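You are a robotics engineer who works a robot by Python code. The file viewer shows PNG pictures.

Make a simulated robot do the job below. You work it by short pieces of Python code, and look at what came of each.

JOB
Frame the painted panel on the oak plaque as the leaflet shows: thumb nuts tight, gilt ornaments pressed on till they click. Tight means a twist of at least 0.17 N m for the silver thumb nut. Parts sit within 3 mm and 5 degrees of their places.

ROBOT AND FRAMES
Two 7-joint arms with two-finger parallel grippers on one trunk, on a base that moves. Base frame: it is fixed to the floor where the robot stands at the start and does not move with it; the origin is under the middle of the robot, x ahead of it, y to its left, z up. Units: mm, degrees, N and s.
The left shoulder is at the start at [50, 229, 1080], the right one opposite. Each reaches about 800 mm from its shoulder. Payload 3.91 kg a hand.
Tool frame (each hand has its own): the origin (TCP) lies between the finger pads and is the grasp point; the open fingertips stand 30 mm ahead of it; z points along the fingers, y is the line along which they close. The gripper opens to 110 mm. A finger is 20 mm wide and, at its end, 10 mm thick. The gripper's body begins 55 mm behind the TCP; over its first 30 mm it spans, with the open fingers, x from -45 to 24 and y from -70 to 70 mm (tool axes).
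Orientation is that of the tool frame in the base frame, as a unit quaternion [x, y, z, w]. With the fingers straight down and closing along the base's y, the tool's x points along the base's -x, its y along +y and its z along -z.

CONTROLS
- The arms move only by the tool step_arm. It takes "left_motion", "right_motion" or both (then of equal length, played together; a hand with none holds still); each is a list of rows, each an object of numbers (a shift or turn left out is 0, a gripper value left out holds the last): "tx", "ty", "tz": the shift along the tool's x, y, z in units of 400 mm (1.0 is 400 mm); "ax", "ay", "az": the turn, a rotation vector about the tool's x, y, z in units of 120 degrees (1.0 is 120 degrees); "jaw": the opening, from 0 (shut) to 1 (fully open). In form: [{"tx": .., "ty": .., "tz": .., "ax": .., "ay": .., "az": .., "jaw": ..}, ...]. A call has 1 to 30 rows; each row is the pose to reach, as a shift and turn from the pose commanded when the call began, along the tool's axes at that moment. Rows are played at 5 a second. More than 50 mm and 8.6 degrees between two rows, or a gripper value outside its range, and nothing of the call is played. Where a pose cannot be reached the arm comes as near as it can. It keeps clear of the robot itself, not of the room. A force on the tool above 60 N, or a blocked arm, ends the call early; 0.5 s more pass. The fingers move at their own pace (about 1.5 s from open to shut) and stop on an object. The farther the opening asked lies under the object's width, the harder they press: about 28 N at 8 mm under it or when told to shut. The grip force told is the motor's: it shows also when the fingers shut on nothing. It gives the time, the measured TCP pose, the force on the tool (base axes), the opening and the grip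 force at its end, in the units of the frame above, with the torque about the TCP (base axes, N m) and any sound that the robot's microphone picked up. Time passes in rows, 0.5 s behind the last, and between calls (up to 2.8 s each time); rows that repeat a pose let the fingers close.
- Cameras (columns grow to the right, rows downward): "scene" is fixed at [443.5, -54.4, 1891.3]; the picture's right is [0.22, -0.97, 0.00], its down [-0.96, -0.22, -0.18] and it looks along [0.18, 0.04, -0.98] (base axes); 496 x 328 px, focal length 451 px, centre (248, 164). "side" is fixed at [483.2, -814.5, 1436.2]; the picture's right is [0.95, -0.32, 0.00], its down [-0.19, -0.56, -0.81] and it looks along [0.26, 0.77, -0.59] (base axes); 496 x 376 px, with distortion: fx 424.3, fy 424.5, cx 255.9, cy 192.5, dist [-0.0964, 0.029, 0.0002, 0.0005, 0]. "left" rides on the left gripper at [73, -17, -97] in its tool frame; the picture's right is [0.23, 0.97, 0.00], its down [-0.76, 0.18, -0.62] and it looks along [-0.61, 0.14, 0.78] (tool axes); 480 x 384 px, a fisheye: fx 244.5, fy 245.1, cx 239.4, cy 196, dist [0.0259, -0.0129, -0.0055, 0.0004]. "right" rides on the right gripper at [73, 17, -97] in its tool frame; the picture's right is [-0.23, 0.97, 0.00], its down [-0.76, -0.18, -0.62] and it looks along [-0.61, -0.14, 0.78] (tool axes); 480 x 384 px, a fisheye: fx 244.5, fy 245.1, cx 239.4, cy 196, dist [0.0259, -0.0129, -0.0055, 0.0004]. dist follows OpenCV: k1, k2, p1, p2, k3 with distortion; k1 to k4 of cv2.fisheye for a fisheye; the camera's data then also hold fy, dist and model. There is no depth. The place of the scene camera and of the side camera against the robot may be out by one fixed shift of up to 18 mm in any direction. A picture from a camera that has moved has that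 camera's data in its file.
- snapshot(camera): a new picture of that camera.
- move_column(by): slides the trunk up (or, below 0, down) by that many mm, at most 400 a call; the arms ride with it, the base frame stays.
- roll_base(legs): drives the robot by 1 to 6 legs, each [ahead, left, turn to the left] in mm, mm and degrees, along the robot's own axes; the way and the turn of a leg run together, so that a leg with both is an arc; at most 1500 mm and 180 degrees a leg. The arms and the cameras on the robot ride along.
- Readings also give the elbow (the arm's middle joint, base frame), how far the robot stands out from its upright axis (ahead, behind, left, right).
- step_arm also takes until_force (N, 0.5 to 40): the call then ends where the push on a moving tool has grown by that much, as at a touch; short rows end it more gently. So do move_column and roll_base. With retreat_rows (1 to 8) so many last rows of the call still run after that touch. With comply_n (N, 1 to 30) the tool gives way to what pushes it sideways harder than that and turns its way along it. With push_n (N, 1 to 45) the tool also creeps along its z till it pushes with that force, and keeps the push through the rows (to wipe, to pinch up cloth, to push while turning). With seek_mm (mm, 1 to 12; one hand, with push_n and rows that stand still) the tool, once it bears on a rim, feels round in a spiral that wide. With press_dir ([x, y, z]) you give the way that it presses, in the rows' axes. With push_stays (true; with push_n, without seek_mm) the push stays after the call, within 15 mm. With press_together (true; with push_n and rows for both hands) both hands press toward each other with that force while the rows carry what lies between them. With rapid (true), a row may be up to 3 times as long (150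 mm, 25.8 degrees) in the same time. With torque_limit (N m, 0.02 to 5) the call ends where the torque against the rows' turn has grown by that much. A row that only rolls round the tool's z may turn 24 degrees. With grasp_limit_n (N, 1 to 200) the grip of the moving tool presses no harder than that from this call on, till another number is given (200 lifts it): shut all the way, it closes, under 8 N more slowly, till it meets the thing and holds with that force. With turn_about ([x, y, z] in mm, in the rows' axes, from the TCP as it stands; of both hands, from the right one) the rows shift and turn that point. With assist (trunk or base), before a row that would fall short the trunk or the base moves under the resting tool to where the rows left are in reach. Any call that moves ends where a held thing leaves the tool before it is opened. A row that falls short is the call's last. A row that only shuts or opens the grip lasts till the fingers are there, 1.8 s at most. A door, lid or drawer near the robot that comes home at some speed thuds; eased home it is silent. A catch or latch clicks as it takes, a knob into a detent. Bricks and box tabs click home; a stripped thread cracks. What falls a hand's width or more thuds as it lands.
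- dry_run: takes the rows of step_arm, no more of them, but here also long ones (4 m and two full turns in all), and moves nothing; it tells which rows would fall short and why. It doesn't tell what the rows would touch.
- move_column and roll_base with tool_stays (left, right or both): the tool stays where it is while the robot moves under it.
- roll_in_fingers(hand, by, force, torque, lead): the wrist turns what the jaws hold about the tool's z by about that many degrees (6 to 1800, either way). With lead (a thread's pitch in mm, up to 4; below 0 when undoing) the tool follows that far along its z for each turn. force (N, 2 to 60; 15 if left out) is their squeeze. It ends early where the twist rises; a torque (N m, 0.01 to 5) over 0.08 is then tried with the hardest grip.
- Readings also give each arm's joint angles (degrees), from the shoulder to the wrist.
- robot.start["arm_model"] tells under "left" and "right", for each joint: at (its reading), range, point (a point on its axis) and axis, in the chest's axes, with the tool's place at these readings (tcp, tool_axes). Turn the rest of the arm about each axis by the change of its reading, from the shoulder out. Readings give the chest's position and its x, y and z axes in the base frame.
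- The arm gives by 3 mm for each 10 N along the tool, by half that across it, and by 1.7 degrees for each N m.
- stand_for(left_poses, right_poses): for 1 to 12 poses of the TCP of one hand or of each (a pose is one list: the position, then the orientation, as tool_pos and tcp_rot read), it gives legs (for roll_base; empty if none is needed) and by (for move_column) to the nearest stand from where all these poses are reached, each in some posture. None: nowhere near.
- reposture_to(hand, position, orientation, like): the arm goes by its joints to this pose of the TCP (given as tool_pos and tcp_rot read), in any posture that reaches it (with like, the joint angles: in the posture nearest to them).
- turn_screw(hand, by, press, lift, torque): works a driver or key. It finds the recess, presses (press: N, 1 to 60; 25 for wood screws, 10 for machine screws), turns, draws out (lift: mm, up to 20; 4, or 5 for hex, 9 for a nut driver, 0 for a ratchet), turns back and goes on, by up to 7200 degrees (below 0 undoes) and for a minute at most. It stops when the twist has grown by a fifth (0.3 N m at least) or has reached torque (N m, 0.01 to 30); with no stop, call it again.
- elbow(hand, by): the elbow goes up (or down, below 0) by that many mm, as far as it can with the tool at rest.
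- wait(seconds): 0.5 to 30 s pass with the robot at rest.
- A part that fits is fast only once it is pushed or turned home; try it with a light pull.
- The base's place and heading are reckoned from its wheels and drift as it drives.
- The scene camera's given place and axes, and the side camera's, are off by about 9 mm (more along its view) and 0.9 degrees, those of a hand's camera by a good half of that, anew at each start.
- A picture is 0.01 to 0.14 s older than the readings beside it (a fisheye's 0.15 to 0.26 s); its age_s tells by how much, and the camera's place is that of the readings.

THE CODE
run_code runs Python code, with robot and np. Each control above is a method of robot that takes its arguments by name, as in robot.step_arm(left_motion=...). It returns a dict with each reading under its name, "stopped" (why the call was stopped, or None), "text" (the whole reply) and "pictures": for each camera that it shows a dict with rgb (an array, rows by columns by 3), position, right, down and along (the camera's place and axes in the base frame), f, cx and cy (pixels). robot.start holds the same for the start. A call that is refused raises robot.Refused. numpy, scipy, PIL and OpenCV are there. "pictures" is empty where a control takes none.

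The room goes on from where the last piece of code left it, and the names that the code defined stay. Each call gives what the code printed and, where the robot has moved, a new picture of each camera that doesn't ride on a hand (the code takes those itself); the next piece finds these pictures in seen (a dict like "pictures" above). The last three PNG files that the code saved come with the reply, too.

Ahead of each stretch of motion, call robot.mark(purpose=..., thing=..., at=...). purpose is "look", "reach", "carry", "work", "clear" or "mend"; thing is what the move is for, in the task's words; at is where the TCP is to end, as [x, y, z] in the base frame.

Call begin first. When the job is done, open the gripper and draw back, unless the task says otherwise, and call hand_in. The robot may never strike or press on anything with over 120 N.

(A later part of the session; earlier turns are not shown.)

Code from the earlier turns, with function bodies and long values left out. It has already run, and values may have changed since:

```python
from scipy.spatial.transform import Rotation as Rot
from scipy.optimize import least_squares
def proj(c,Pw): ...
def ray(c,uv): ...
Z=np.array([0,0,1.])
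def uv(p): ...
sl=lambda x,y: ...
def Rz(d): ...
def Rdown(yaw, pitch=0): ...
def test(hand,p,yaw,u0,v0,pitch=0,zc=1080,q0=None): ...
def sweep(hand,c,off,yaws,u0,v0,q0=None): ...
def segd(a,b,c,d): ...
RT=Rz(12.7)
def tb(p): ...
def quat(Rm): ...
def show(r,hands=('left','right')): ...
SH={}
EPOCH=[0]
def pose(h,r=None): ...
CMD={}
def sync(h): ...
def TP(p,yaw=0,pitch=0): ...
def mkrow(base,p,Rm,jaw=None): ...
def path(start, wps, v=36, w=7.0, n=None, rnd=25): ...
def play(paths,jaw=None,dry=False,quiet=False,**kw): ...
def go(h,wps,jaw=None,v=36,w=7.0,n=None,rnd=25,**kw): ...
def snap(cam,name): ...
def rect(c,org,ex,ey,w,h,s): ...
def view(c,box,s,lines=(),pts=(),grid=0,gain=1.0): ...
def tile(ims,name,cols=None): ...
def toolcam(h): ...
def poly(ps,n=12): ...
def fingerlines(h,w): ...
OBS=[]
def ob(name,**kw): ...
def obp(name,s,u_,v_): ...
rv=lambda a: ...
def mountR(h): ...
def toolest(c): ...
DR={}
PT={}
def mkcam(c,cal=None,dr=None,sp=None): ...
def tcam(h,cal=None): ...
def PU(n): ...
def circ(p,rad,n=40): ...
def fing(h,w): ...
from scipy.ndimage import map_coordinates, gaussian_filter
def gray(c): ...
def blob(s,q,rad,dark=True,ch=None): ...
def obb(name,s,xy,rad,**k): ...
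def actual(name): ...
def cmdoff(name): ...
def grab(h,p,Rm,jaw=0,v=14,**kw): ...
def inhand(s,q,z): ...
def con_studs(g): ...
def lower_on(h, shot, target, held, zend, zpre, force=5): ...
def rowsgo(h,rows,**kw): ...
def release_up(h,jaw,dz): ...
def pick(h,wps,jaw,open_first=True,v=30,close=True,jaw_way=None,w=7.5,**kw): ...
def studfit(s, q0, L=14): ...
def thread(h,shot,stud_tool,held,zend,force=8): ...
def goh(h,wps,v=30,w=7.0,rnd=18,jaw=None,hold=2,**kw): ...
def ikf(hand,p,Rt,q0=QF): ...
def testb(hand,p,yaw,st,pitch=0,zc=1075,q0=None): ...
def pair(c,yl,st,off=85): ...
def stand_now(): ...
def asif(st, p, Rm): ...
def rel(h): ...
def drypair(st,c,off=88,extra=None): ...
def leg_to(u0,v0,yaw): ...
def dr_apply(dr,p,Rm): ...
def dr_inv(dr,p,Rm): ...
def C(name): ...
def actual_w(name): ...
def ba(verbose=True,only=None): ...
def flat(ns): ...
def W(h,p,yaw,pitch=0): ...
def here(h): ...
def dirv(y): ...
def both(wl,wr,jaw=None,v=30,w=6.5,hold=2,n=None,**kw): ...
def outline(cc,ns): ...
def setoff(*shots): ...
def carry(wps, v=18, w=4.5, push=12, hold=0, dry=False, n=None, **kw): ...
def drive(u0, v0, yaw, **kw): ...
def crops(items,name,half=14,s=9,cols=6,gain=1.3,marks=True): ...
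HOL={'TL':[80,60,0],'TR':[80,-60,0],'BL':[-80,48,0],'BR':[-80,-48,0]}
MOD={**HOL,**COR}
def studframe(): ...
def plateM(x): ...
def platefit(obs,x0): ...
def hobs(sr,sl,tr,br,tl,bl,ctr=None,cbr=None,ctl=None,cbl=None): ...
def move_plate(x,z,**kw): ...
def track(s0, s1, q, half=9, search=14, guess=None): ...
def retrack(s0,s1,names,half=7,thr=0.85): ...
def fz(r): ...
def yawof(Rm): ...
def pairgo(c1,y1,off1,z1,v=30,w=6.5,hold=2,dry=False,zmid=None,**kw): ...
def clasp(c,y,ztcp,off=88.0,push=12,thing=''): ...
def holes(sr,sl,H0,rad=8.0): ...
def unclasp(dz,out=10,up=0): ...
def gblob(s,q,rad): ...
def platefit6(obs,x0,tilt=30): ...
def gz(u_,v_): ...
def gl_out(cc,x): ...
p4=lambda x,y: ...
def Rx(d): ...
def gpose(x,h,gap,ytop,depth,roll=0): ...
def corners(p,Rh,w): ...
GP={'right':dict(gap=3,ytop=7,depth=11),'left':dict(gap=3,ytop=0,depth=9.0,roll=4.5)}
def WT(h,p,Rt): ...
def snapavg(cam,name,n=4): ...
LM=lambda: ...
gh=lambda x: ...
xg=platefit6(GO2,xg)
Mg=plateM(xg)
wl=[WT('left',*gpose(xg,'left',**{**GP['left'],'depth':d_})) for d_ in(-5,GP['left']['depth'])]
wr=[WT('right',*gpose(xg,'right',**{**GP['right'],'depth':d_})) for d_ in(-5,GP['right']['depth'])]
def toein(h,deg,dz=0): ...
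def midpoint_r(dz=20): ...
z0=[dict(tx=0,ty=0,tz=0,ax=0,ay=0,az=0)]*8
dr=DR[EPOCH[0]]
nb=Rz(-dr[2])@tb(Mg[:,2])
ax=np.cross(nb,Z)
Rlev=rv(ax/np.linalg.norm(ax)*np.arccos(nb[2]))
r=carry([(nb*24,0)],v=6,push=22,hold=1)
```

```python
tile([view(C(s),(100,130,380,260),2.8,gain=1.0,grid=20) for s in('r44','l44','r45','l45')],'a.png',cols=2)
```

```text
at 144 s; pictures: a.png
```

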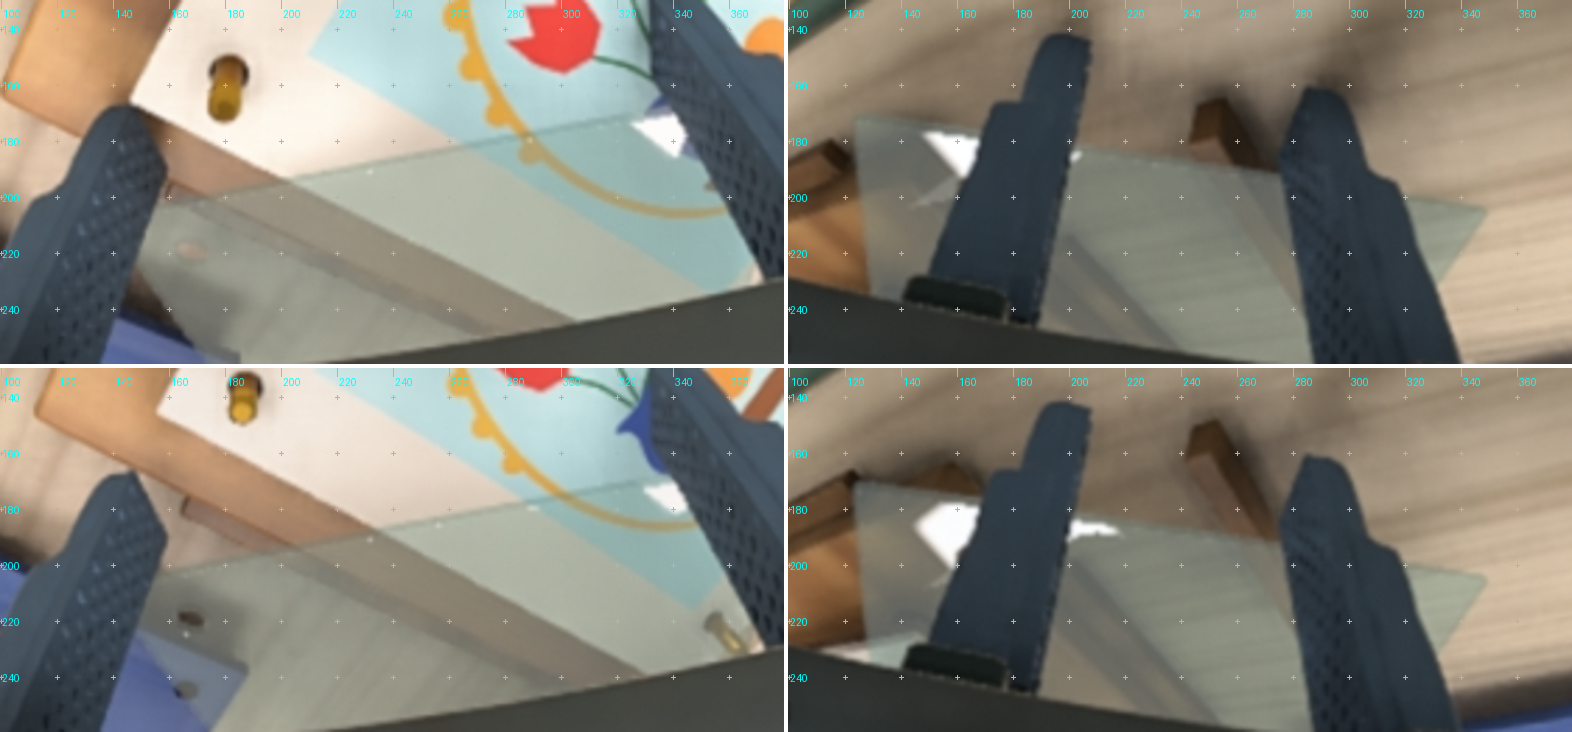

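```python
r=carry([([0,0,29],Rlev)],v=6,w=2.2,push=22,hold=1)
c=snapavg('right','r46'); c=snapavg('left','l46')
tile([view(C(s),(100,130,380,260),2.8,gain=1.0,grid=20) for s in('r45','l45','r46','l46')],'a.png',cols=2)
```

```text
t 146.0 stopped: None base [260.2, -62.2, 12.9] chest [258.8, -65.3, 1069.2]
  left uvz [555.09 -55.9  859.8 ] yaw -41.2 zax [0.082, 0.03, -0.996] F [-17.33  14.05  -0.4 ] M [0.19 0.41 0.06] w 44.6 g 0.4 q [83, 28, -88, 128, 80, -95, 58]
  right uvz [ 722.19 -185.92  859.7 ] yaw 138.8 zax [-0.028, 0.028, -0.999] F [ 16.54 -14.39   0.2 ] M [-0.22 -0.37  0.04] w 108.0 g 0.4 q [83, 23, -84, 88, 86, -92, -74]
  | left joints allow a turn about the tool's z of: [230.0, -120.0]
  | right joints allow a turn about the tool's z of: [250.0, -90.0]
11 rows; mid [ 638.64 -120.91  859.75] moved-asked [ 2.09 -5.75 -0.25] sep 211.7
   r46 camTCP-reading [1.57 1.46 0.62]
   l46 camTCP-reading [-0.25 -0.65 -1.42]
at 146 s; pictures: scene, side, a.png
```

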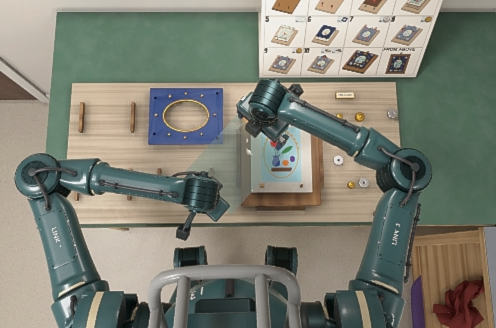

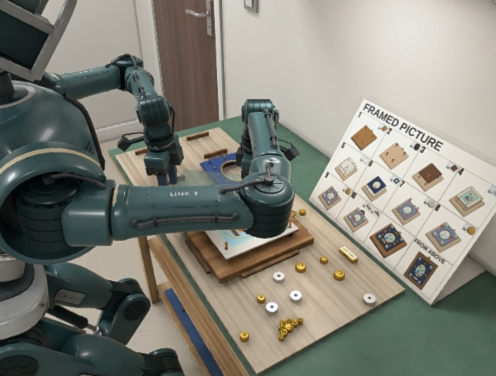

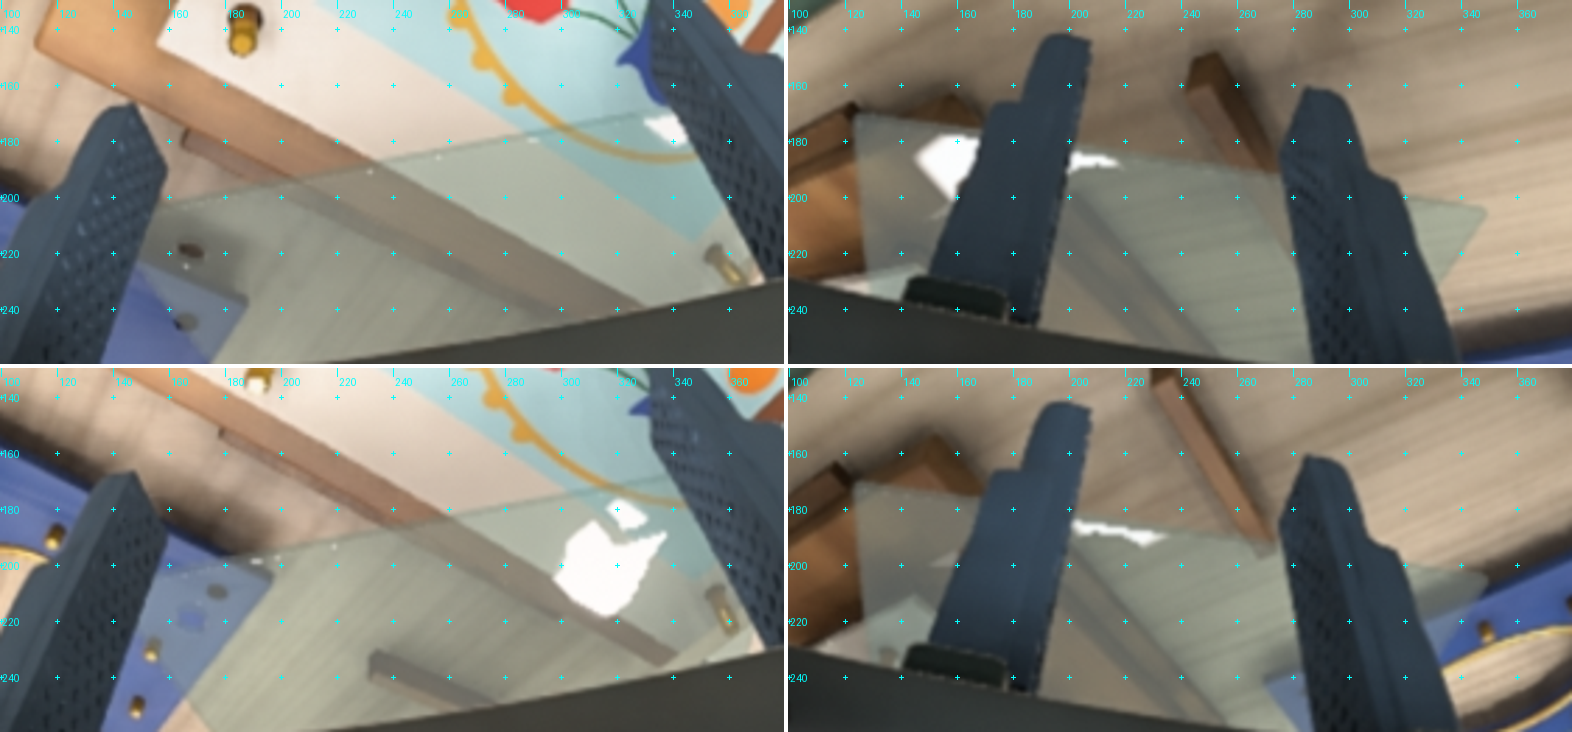

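```python
def edgepts(s,p0,p1,n=12,half=4,ch=(1,-1,0),sign=None):
    # sub-pixel edge points along the picture line p0-p1
    g=np.asarray(SH[s]['rgb'],float)@np.array(ch,float); p0=np.array(p0,float);p1=np.array(p1,float); t=(p1-p0)/np.linalg.norm(p1-p0); nn=np.array([-t[1],t[0]]); out=[]
    for k in np.linspace(0,1,n):
        o=np.arange(-half,half+.01,.1); I=np.mean([map_coordinates(g,(p0+(p1-p0)*k+t*j+o[:,None]*nn).T[::-1],order=3) for j in(-2,-1,0,1,2)],0)
        D=np.gradient(gaussian_filter(I,6)); D=np.abs(D) if sign is None else D*sign; i=D.argmax(); out.append(p0+(p1-p0)*k+o[i]*nn)
    return np.array(out)
def platefitE(obs,eobs,x0,tilt=3):
    cams={s_:C(s_) for s_ in {o[0] for o in obs+eobs}}
    def res(x):
        Pw=lambda k:tb(x[:3]+plateM(x)@np.array(MOD[k],float))
        o=[(proj(cams[s_],Pw(k))[0]-np.array(q))/(0.4 if k in HOL else 0.7) for s_,k,q in obs]
        e=[]
        for s_,k1,k2,q in eobs:
            cp=cams[s_]['position']; n=np.cross(Pw(k1)-cp,Pw(k2)-cp); n/=np.linalg.norm(n); e.append(n@ray(cams[s_],q)*245/0.7)
        return np.r_[np.concatenate(o),e,x[4]/tilt,x[5]/tilt]
    sol=least_squares(res,np.array(x0,float),loss='soft_l1',f_scale=2); x=sol.x
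    print('plate',x,'+-',np.sqrt(np.diag(np.linalg.inv(sol.jac.T@sol.jac)))); print(' res',np.round(sol.fun[:-2],1))
    return x
x=platefitE([('r46','TL',(167.7,219.2)),('l46','cBR',(123.5,171.3)),('l46','cBL',(349,204.3))],[('r46','cTL','cTR',(200,195.2)),('r46','cTL','cTR',(320,171.5))],[637,-120,840,-41,0,0])
d,y=move_plate(x,x[2])
robot.mark(purpose='carry',thing='glass pane onto the studs',at=tb([774,-235,829]).tolist())
r=carry([(d*.5,y*.5)],v=9,w=3.0,push=22,hold=0)
c=snapavg('right','r47'); c=snapavg('left','l47')
tile([view(C(s),(100,130,380,260),2.8,gain=1.0,grid=20) for s in('r46','l46','r47','l47')],'a.png',cols=2)
```

```text
plate [ 636.28 -120.14  838.89  -40.56    0.58   -0.87] +- [0.28 0.48 0.32 0.19 0.29 0.32]
 res [-0.5 -0.4 -0.6 -0.5  0.1  0.3 -0.2 -0.3]
shift [  34.47 -115.55    0.  ] turn 41.343860801038346
t 148.5 stopped: None base [260.2, -62.3, 12.9] chest [258.8, -65.2, 1069.2]
  left uvz [ 556.26 -145.35  858.8 ] yaw -20.9 zax [0.066, 0.059, -0.996] F [-21.29   6.95  -0.7 ] M [0.14 0.45 0.19] w 44.6 g 0.2 q [82, 9, -87, 113, 80, -99, 82]
  right uvz [ 758.11 -207.14  860.7 ] yaw 159.2 zax [-0.038, 0.018, -0.999] F [21.64 -7.23  0.3 ] M [-0.18 -0.38 -0.02] w 108.0 g 0.7 q [84, 22, -84, 79, 86, -93, -103]
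  | left joints allow a turn about the tool's z of: [250.0, -90.0]
  | right joints allow a turn about the tool's z of: [270.0, -70.0]
10 rows; mid [ 657.18 -176.24  859.75] moved-asked [1.62 2.54 0.  ] sep 211.1
   r47 camTCP-reading [-0.62  0.48 -0.37]
   l47 camTCP-reading [-0.08 -0.96  0.78]
at 148 s; pictures: scene, side, a.png
```

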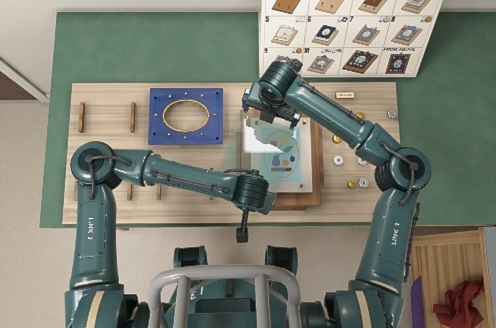

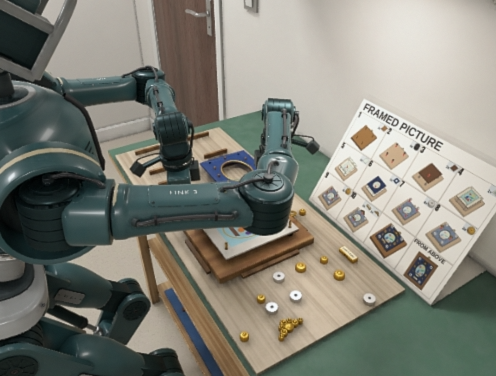

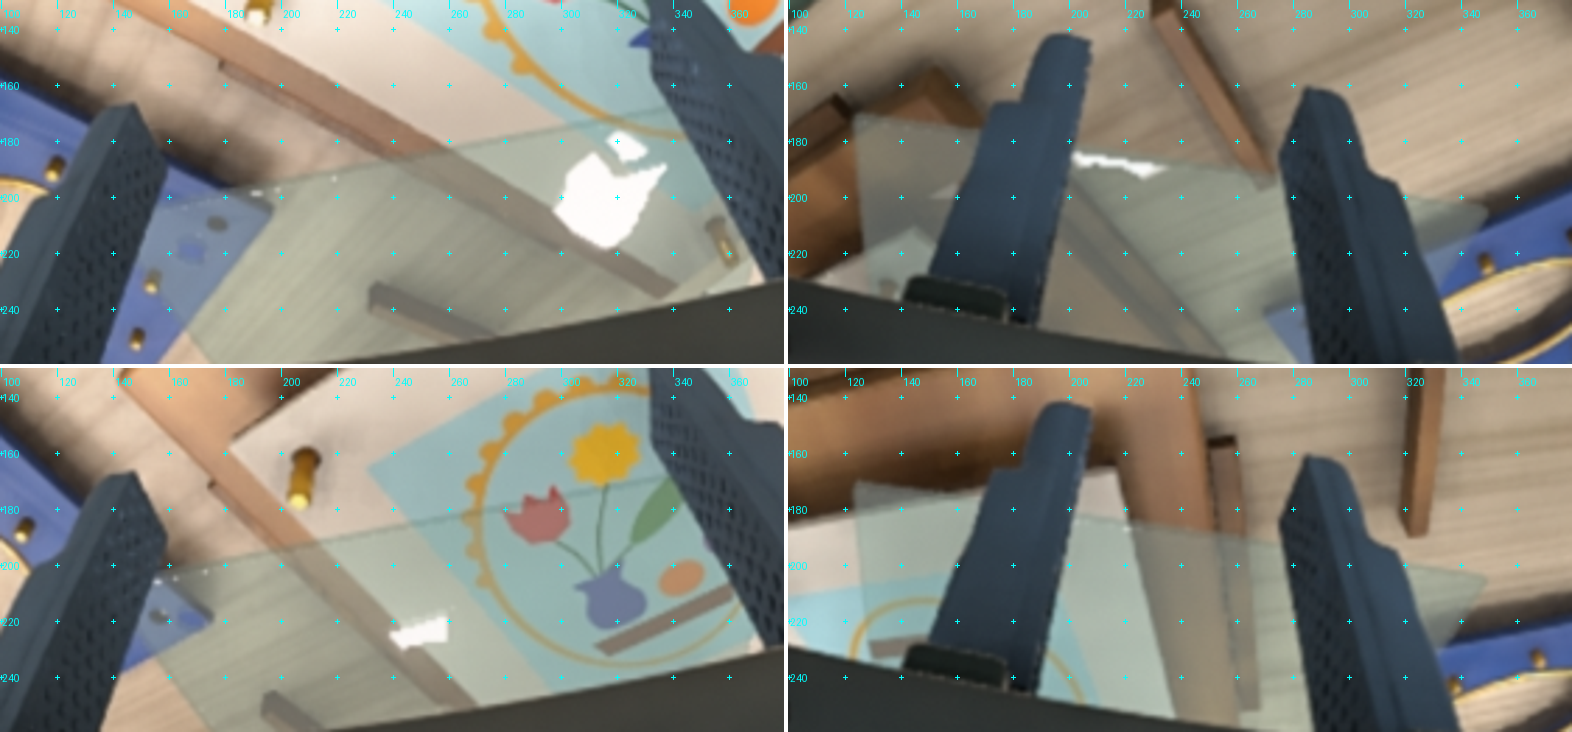

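```python
d2=d*.5-tb([1.0,1.5,0]); d2[2]=-15
r=carry([(d2*[.96,.96,.15],y*.48),(d2,y*.5)],v=9,w=3.0,push=22,hold=2)
c=snapavg('right','r48',6); cc=C('r48')
view(cc,(0,0,480,300),3,[],proj(cc,LM()),gain=1.0).save('a.png')
c=snapavg('left','l48',6); cc=C('l48')
view(cc,(0,0,480,300),3,[],proj(cc,LM()),gain=1.0).save('b.png')
```

```text
t 151.4 stopped: None base [260.2, -62.3, 12.9] chest [258.8, -65.2, 1069.2]
  left uvz [ 567.43 -240.84  845.4 ] yaw -0.1 zax [0.047, 0.079, -0.996] F [-21.97  -0.59  -0.9 ] M [0.01 0.46 0.19] w 44.6 g 0.0 q [80, -8, -88, 92, 78, -99, 99]
  right uvz [ 778.92 -226.69  845.8 ] yaw -180.0 zax [-0.04, 0.004, -0.999] F [22.28  1.54 -0.5 ] M [-0.02 -0.37 -0.01] w 108.0 g 0.1 q [83, 22, -84, 74, 84, -92, -129]
  | left joints allow a turn about the tool's z of: [270.0, -80.0]
  | right joints allow a turn about the tool's z of: [300.0, -40.0]
14 rows; mid [ 673.18 -233.76  845.6 ] moved-asked [0.07 1.84 0.85] sep 212.0
   r48 camTCP-reading [-0.74  1.04  0.25]
   l48 camTCP-reading [ 0.68 -0.78 -0.51]
at 151 s; pictures: scene, side, a.png, b.png
```

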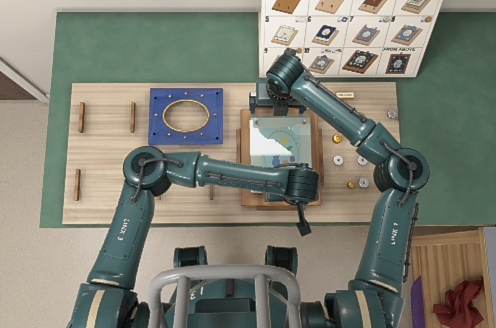

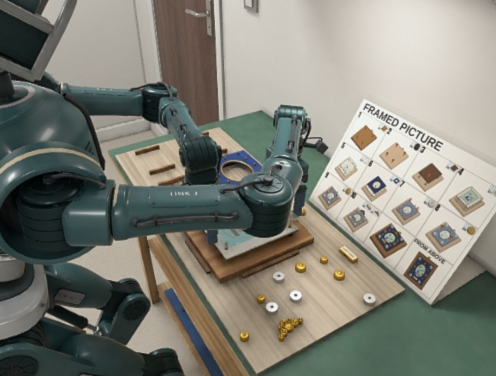

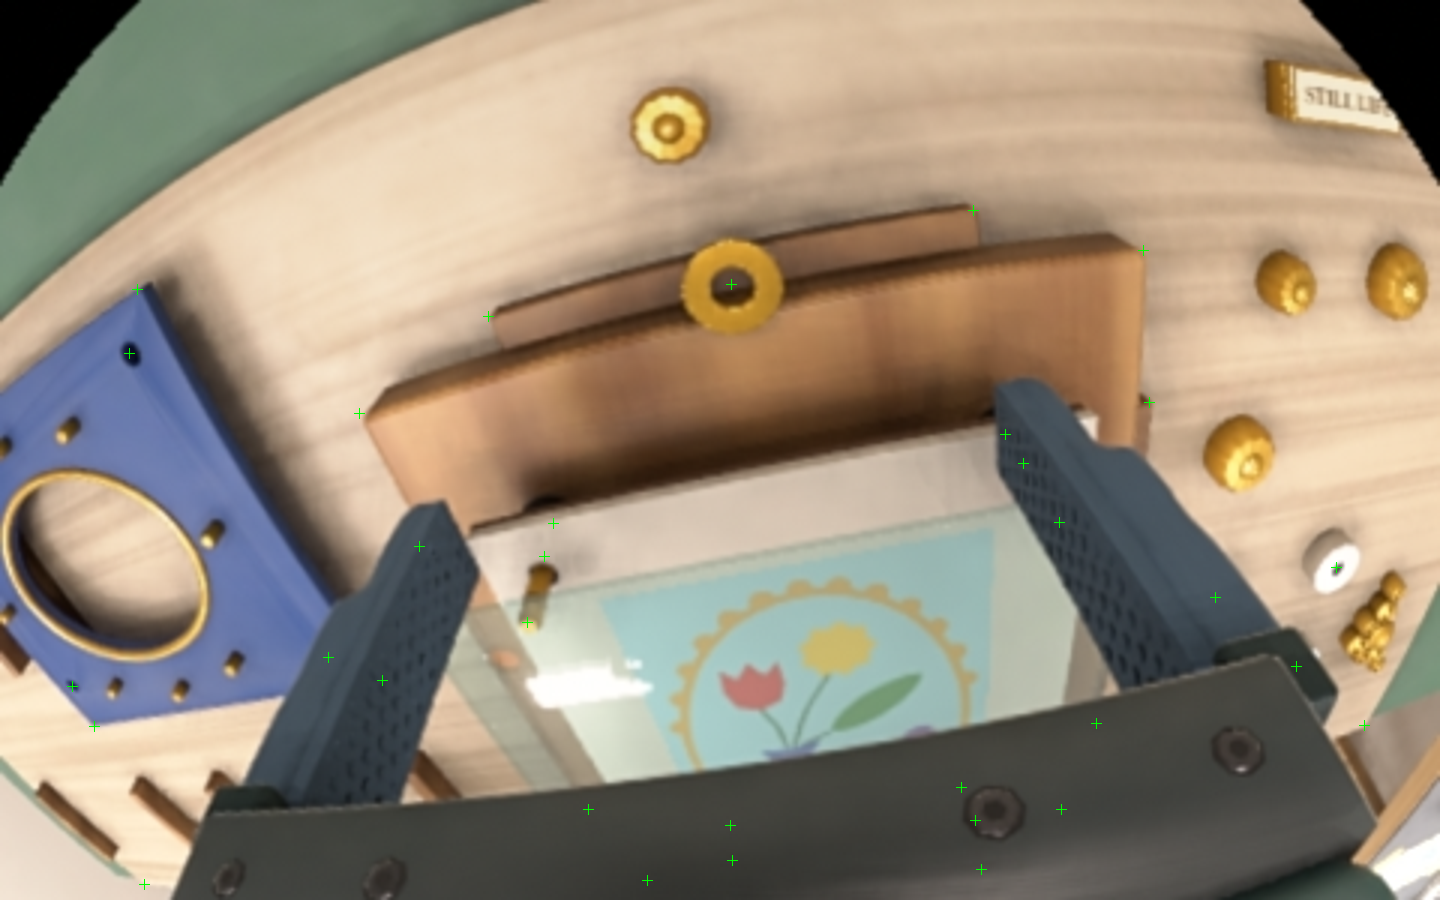

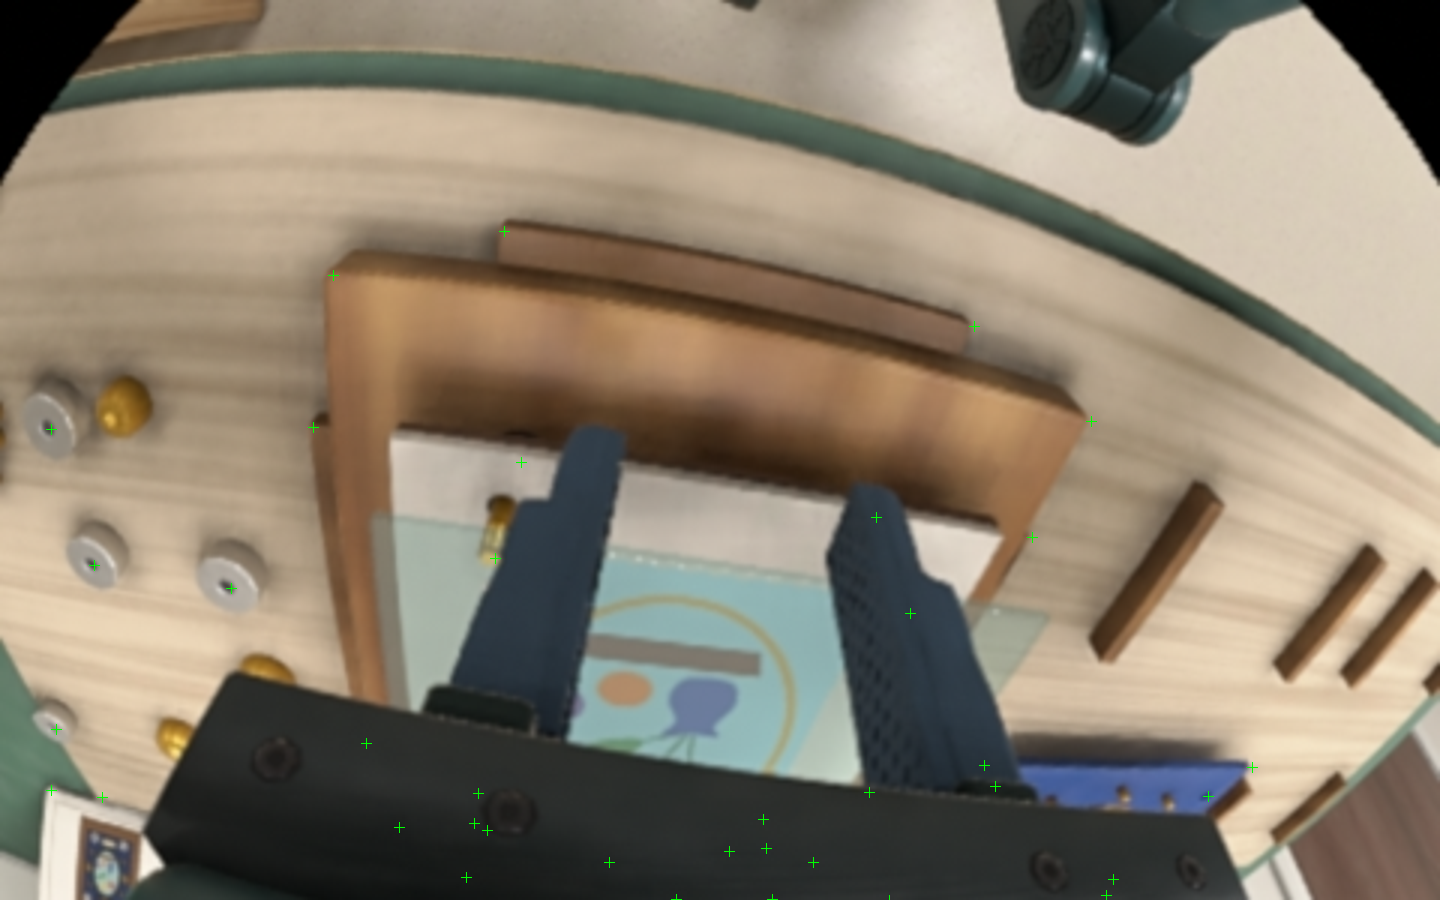

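```python
import inspect
print([o for o in OBS if o[1] in('r48','l48','r47','l47')])
for n,xy in dict(ring=(732,285),cFl=(490,317),cFr=(973,208),fFR=(131,354),sFLt=(529,626),nC=(1338,569)).items(): ob(n,r48=xy)
for n,xy in dict(cNr=(500,229),cNl=(970,324),sNRt=(490,558),nB=(228,586),nC=(91,563),nD=(47,427)).items(): ob(n,l48=xy)
sg=ba(only=['r48','l48'])
print(studframe())
obs=[('r48','TL',np.array([167.7,219.2])),('l48','cBR',np.array([123.5,171.3])),('l48','cBL',np.array([349,204.3]))]
eobs=[('r48','cTL','cTR',np.array([200,195.2])),('r48','cTL','cTR',np.array([320,171.5]))]
x=platefitE(obs,eobs,[672,-235,824,0.7,0,0])
ims=[]
for s in('r48','l48'):
    cc=C(s); ims.append(view(SH[s],(0,80,480,384),2.5,[gl_out(cc,x)],[proj(cc,tb(x[:3]+plateM(x)@np.array(HOL[k],float)))[0] for k in HOL],gain=1.2))
tile(ims,'a.png',1)
```

```text
[]
left [ 1.47 -2.13  2.56  0.19  0.1   0.39] +- [0.3  0.27 0.34 0.1  0.08 0.07]
right [-3.04 -1.76  6.55  0.48 -0.43 -0.19] +- [0.26 0.24 0.31 0.09 0.08 0.06]
drift {0: array([-1.78,  2.7 ,  0.23]), 2: array([-2.09, -5.82, -0.52]), 3: array([-1.68, -0.74,  0.15]), 4: array([-2.25, -4.92, -0.31]), 5: array([-1.94, -0.61,  0.3 ])}
l2 rms 0.35 [-0.57  0.74  0.63 -0.03  0.06 -0.03] [('fcFL', [1.3, -0.2])]
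l21 rms 0.36 [ 1.09  0.12  0.12  0.03 -0.41 -0.55] [('fcNL', [-1.2, 0.0])]
l26 rms 0.51 [ 0.36 -0.15  0.4  -0.04  0.07 -0.05] [('cLn', [-1.5, -0.1])]
l48 rms 0.18 [-0.04  0.96  0.05  0.04 -0.02  0.09] []
le0 rms 0.42 [ 0.05 -0.14 -0.02 -0.02  0.   -0.08] [('bcNR', [0.6, -1.3])]
r48 rms 0.32 [ 0.07  0.06 -0.19  0.01 -0.01 -0.05] []
(array([ 670.21, -235.75,  815.56]), np.float64(0.7923677803829583), array([[-0.35, -0.27],
       [-0.35,  0.28],
       [ 0.39, -0.25],
       [ 0.31,  0.24]]))
plate [ 671.28 -232.76  825.35    0.56    0.62   -0.93] +- [0.47 0.32 0.33 0.2  0.3  0.33]
 res [-0.6 -0.5 -0.8 -0.8  0.1  0.3 -0.1 -0.5]
at 151 s; pictures: a.png
```

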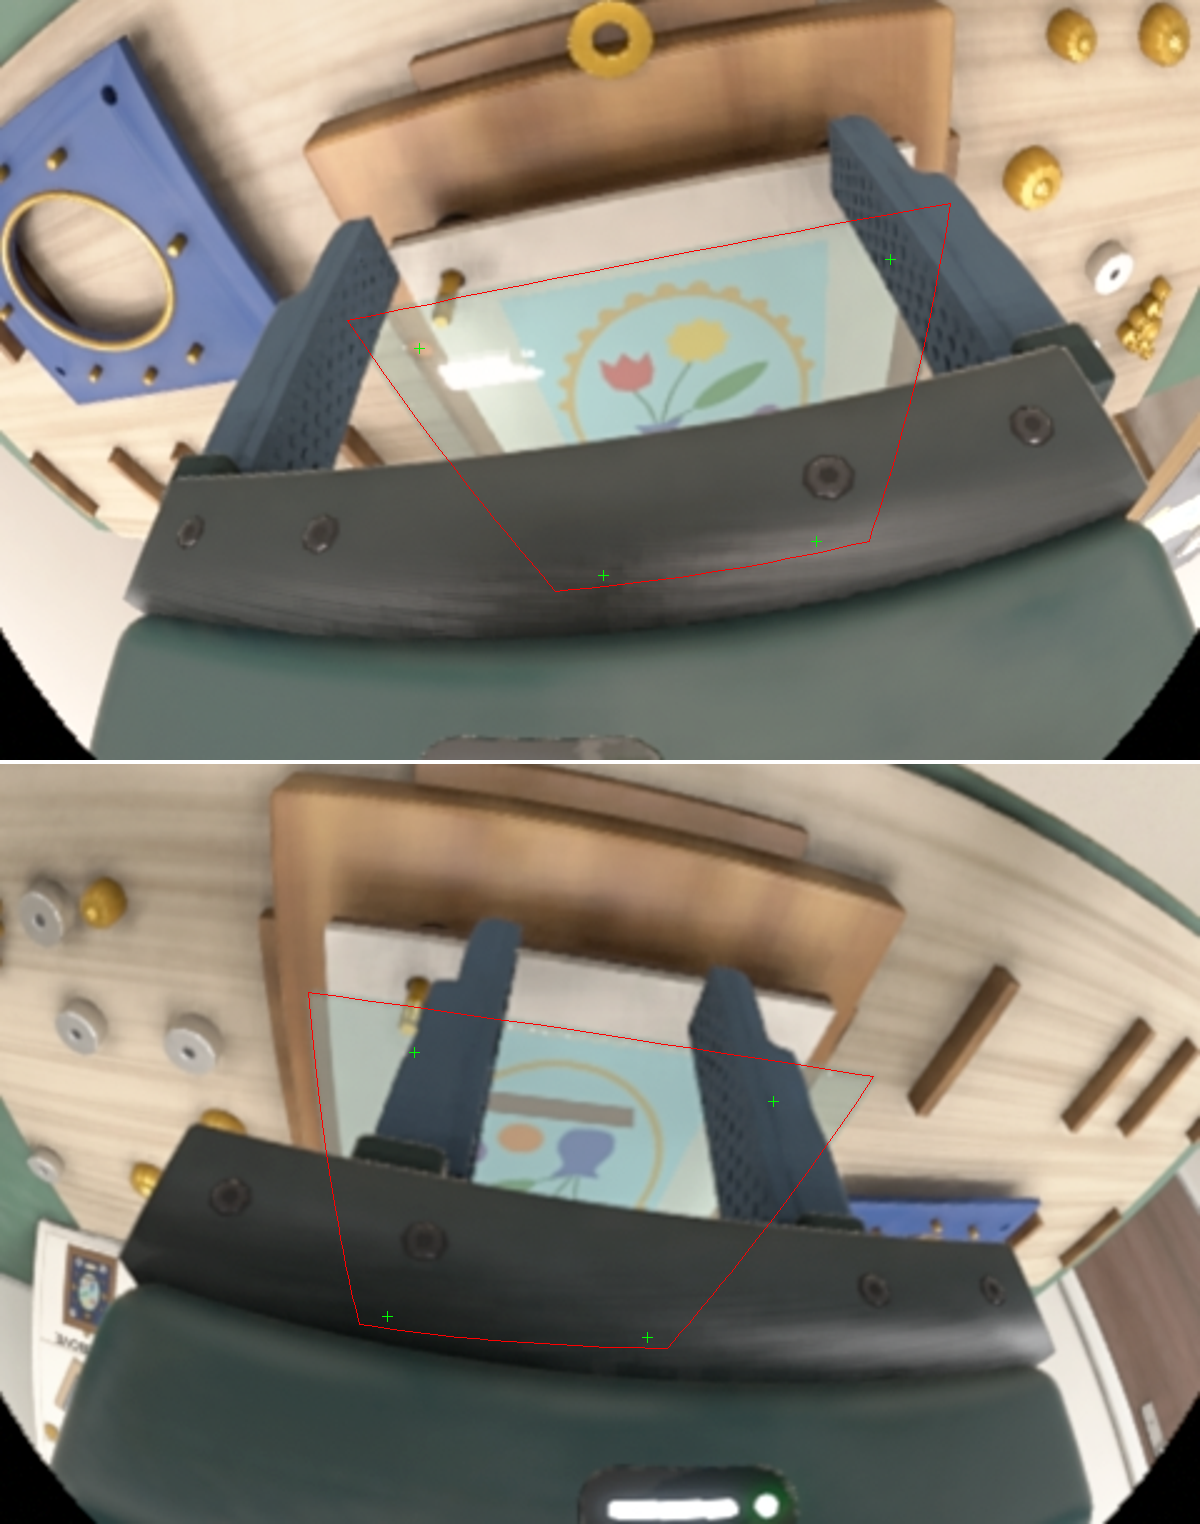

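```python
d,y=move_plate(x,821.3)
robot.mark(purpose='carry',thing='glass pane',at=(pose('right')[0]+d).tolist())
r=carry([(d,y)],v=2.5,push=22,hold=3)
snapavg('right','r49'); snapavg('left','l49')
retrack('r48','r49',['ring','cFl','cFr','fFR','sFLt','nC']); retrack('l48','l49',['cNr','cNl','sNRt','nB','nC','nD'])
sg=ba(only=['r49','l49'])
obs=[(s[0]+'49',k,q) for s,k,q in obs]; eobs=[(s[0]+'49',a,b,q) for s,a,b,q in eobs]
x=platefitE(obs,eobs,x); print(studframe())
ims=[]
for s in('r49','l49'):
    cc=C(s); ims.append(view(SH[s],(100,130,400,260),4,[gl_out(cc,x)],[proj(cc,tb(x[:3]+plateM(x)@np.array(HOL[k],float)))[0] for k in HOL],gain=1.2))
tile(ims,'a.png',1)
```

```text
shift [-1.06 -2.99 -4.05] turn 0.22761531845667982
t 153.0 stopped: None base [260.2, -62.3, 12.9] chest [258.8, -65.3, 1069.2]
  left uvz [ 566.38 -242.35  842.6 ] yaw 0.1 zax [0.049, 0.077, -0.996] F [-21.55   0.35  -0.5 ] M [0.04 0.44 0.21] w 44.6 g 0.1 q [79, -9, -88, 91, 77, -99, 99]
  right uvz [ 777.31 -228.38  843.2 ] yaw -179.8 zax [-0.04, 0.004, -0.999] F [22.03  0.88  0.  ] M [-0.02 -0.39 -0.05] w 108.0 g 0.5 q [82, 23, -84, 74, 84, -92, -129]
  | left joints allow a turn about the tool's z of: [270.0, -80.0]
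  | right joints allow a turn about the tool's z of: [300.0, -40.0]
7 rows; mid [ 671.84 -235.36  842.9 ] moved-asked [-0.25  1.39  1.35] sep 211.4
   r49 camTCP-reading [ 1.3   0.53 -0.35]
   l49 camTCP-reading [ 0.86 -0.55 -1.12]
left [ 1.43 -2.09  2.61  0.19  0.11  0.4 ] +- [0.3  0.27 0.34 0.1  0.08 0.07]
right [-3.05 -1.76  6.54  0.47 -0.44 -0.19] +- [0.25 0.23 0.31 0.08 0.07 0.06]
drift {0: array([-1.8 ,  2.62,  0.22]), 2: array([-2.17, -5.95, -0.52]), 3: array([-1.7 , -0.78,  0.15]), 4: array([-2.3 , -5.03, -0.31]), 5: array([-1.95, -0.6 ,  0.3 ])}
l2 rms 0.35 [-0.58  0.73  0.73 -0.04  0.07 -0.03] [('fcFL', [1.3, -0.2])]
l21 rms 0.37 [ 1.11  0.12  0.14  0.03 -0.42 -0.55] [('fcNL', [-1.2, 0.0])]
l26 rms 0.51 [ 0.35 -0.15  0.45 -0.04  0.06 -0.05] [('cLn', [-1.5, -0.1])]
l49 rms 1.25 [ 0.25  0.52 -0.9  -0.04 -0.03  0.03] [('sNRt', [4.2, -0.6])]
le0 rms 0.41 [ 0.03 -0.11  0.02 -0.02 -0.   -0.08] [('bcNR', [0.6, -1.3])]
r49 rms 0.28 [ 0.08 -0.17 -0.9  -0.02  0.01 -0.04] []
plate [ 670.31 -234.74  821.31    0.62    0.61   -0.98] +- [0.47 0.33 0.35 0.21 0.32 0.34]
 res [-0.9 -0.7 -1.2 -1.1  0.1  0.5 -0.1 -0.6]
(array([ 670.19, -235.83,  815.75]), np.float64(0.8130311759958887), array([[-0.4 , -0.27],
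       [-0.38,  0.27],
       [ 0.42, -0.17],
       [ 0.36,  0.17]]))
at 153 s; pictures: scene, side, a.png
```

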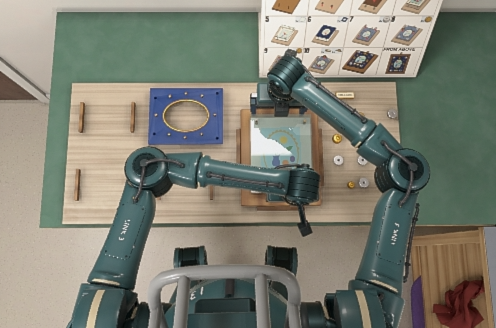

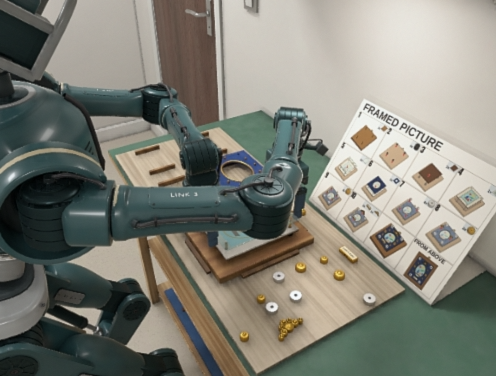

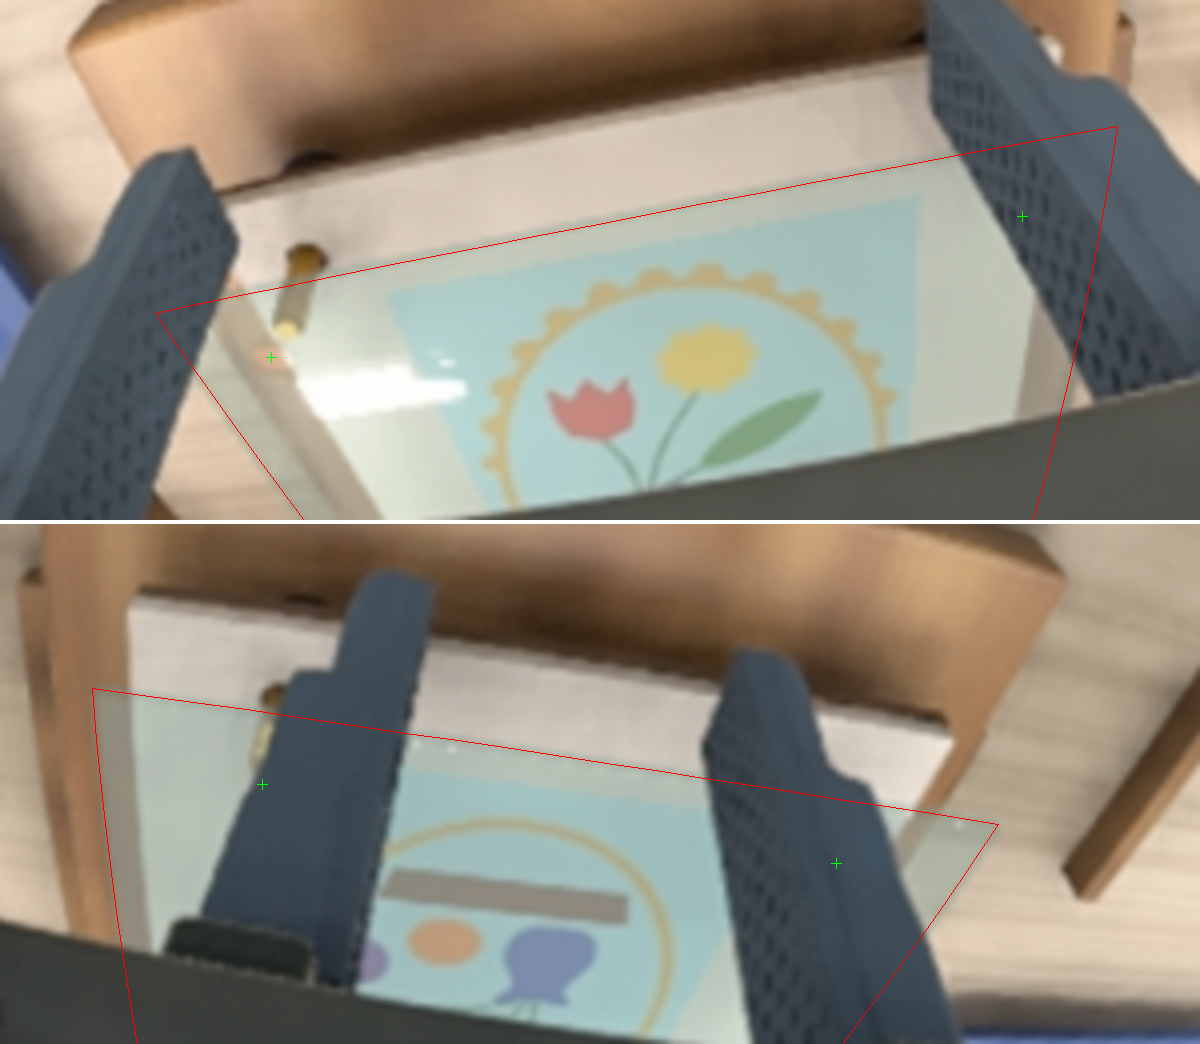

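```python
OBS[:]=[o for o in OBS if o[:2]!=('sNRt','l49')]
sg=ba(verbose=False)
x=platefitE(obs,eobs,x); print(studframe())
for k,n in zip(('TL','TR','BL','BR'),('sFL','sFR','sNL','sNR')):
    print(k, x[:3]+plateM(x)@np.array(HOL[k],float)-uv(PT[n+'t']))
cc=C('r49'); 
ln=proj(cc,[PT['sFLt']+Z*k for k in(-16,0,6)])
save_=view(SH['r49'],(150,185,200,235),14,[ln],[proj(cc,PT['sFLt'])[0],obs[0][2]],gain=1.0); save_.save('a.png')
```

```text
plate [ 670.59 -235.03  821.57    0.65    0.65   -0.97] +- [0.47 0.32 0.33 0.2  0.3  0.33]
 res [-0.6 -0.5 -0.8 -0.8  0.1  0.3 -0.1 -0.4]
(array([ 670.19, -235.77,  815.66]), np.float64(0.7902733336738864), array([[-0.4 , -0.27],
       [-0.34,  0.26],
       [ 0.41, -0.23],
       [ 0.32,  0.24]]))
TL [0.93 0.82 7.93]
TR [0.6  0.29 6.59]
BL [0.11 1.18 5.13]
BR [-0.02  0.71  4.  ]
at 153 s; pictures: a.png
```

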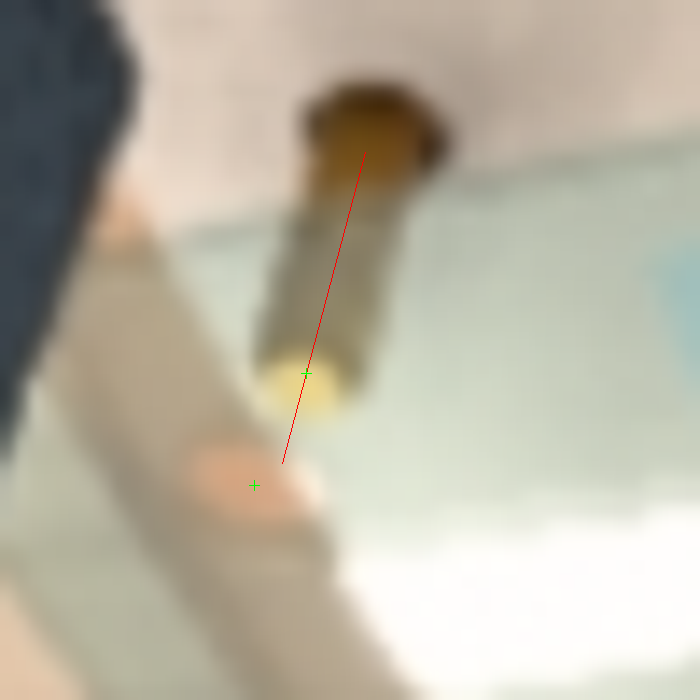

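```python
d0=tb(np.array([-0.35,-1.05,0]))
robot.mark(purpose='carry',thing='glass pane',at=(pose('right')[0]+d0-20*Z).tolist())
try:
    r=carry([(d0-0.7*Z,0.1),(d0-5*Z,0.1)],v=1.3,push=22,hold=2,until_force=6)
except robot.Refused as e:
    print('refused',e)
    r=carry([(d0-0.7*Z,0.1),(d0-4.5*Z,0.1)],v=1.3,push=22,hold=2)
print(fz(r))
snapavg('right','r50'); snapavg('left','l50')
tile([view(SH[s],(100,130,400,260),4,[],[o[2] for o in obs+[(e[0],0,e[3]) for e in eobs] if o[0][0]==s[0]],gain=1.2) for s in('r50','l50')],'a.png',1)
```

```text
t 155.0 stopped: None base [260.2, -62.3, 12.9] chest [258.8, -65.3, 1069.2]
  left uvz [ 565.87 -245.51  836.  ] yaw 0.5 zax [0.044, 0.076, -0.996] F [-21.2    0.06  -0.3 ] M [0.07 0.45 0.23] w 44.6 g 0.0 q [79, -9, -88, 90, 77, -98, 99]
  right uvz [ 777.46 -230.46  837.5 ] yaw -179.4 zax [-0.038, 0.004, -0.999] F [21.65  0.55 -0.5 ] M [-0.06 -0.37  0.04] w 108.0 g 0.1 q [82, 23, -84, 74, 84, -91, -130]
  | left joints allow a turn about the tool's z of: [270.0, -80.0]
  | right joints allow a turn about the tool's z of: [300.0, -40.0]
9 rows; mid [ 671.66 -237.98  836.75] moved-asked [ 0.17 -1.57 -1.15] sep 212.1
-0.8
   r50 camTCP-reading [-0.69  2.2  -0.3 ]
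   l50 camTCP-reading [ 0.34 -0.38 -0.56]
at 155 s; pictures: scene, side, a.png
```

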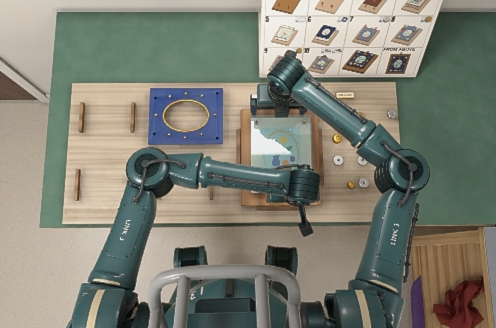

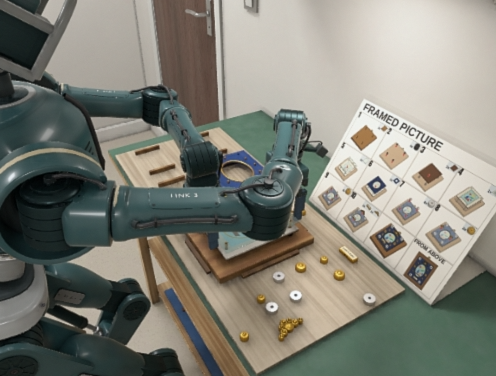

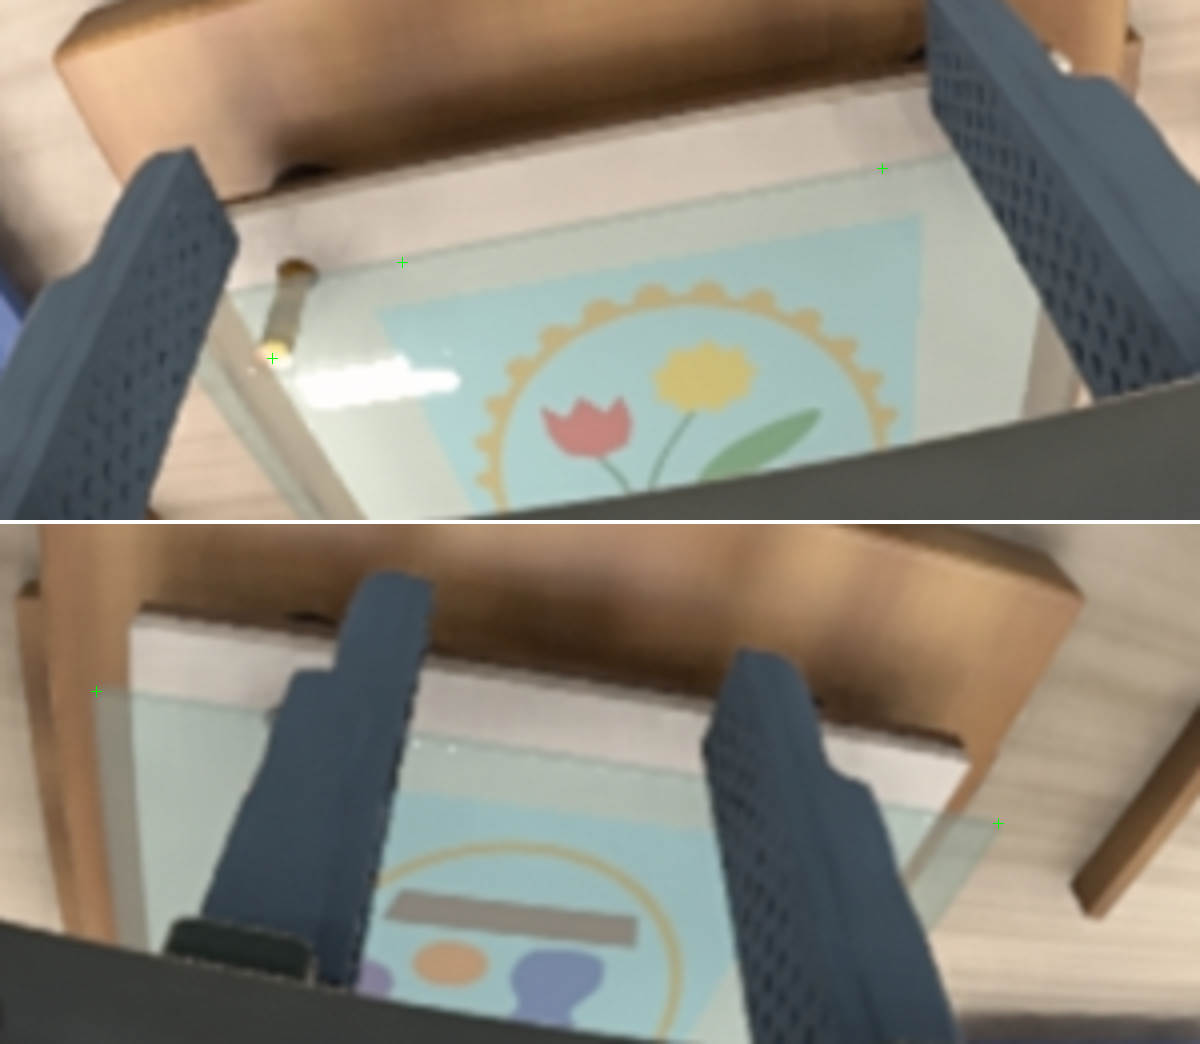

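```python
r=carry([(-14*Z,0)],v=1.4,push=22,hold=1,until_force=5)
print(fz(r))
snapavg('right','r51'); snapavg('left','l51')
tile([view(SH[s],(100,130,400,260),4,[],[o[2] for o in obs+[(e[0],0,e[3]) for e in eobs] if o[0][0]==s[0]],gain=1.2) for s in('r51','l51')],'a.png',1)
```

```text
t 156.9 stopped: stopped in row 8 (left hand): the force on the tool changed by as much as was asked; the commanded pose now lies on the row's line, as far along as the tool got base [260.2, -62.3, 12.9] chest [258.7, -65.3, 1069.1]
  left uvz [ 565.55 -245.13  831.9 ] yaw 0.5 zax [0.042, 0.076, -0.996] F [-2.42  0.65  0.6 ] M [ 0.02  0.08 -0.06] w 44.6 g 0.1 q [78, -9, -88, 90, 76, -98, 99]
  right uvz [ 777.05 -228.62  833.4 ] yaw -179.4 zax [-0.032, 0.001, -0.999] F [2.51 0.66 0.2 ] M [-0.   -0.06  0.  ] w 107.9 g 0.0 q [81, 23, -85, 74, 83, -91, -130]
  | left joints allow a turn about the tool's z of: [270.0, -80.0]
  | right joints allow a turn about the tool's z of: [300.0, -40.0]
  | stopped in row 8 (left hand): the force on the tool changed by as much as was asked; the commanded pose now lies on the row's line, as far along as the tool got
15 rows; mid [ 671.3  -236.88  832.65] moved-asked [-0.37  1.11  9.9 ] sep 212.2
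0.8
   r51 camTCP-reading [ 2.14 -0.62 -2.68]
   l51 camTCP-reading [ 1.31 -1.13  0.29]
at 157 s; pictures: scene, side, a.png
```

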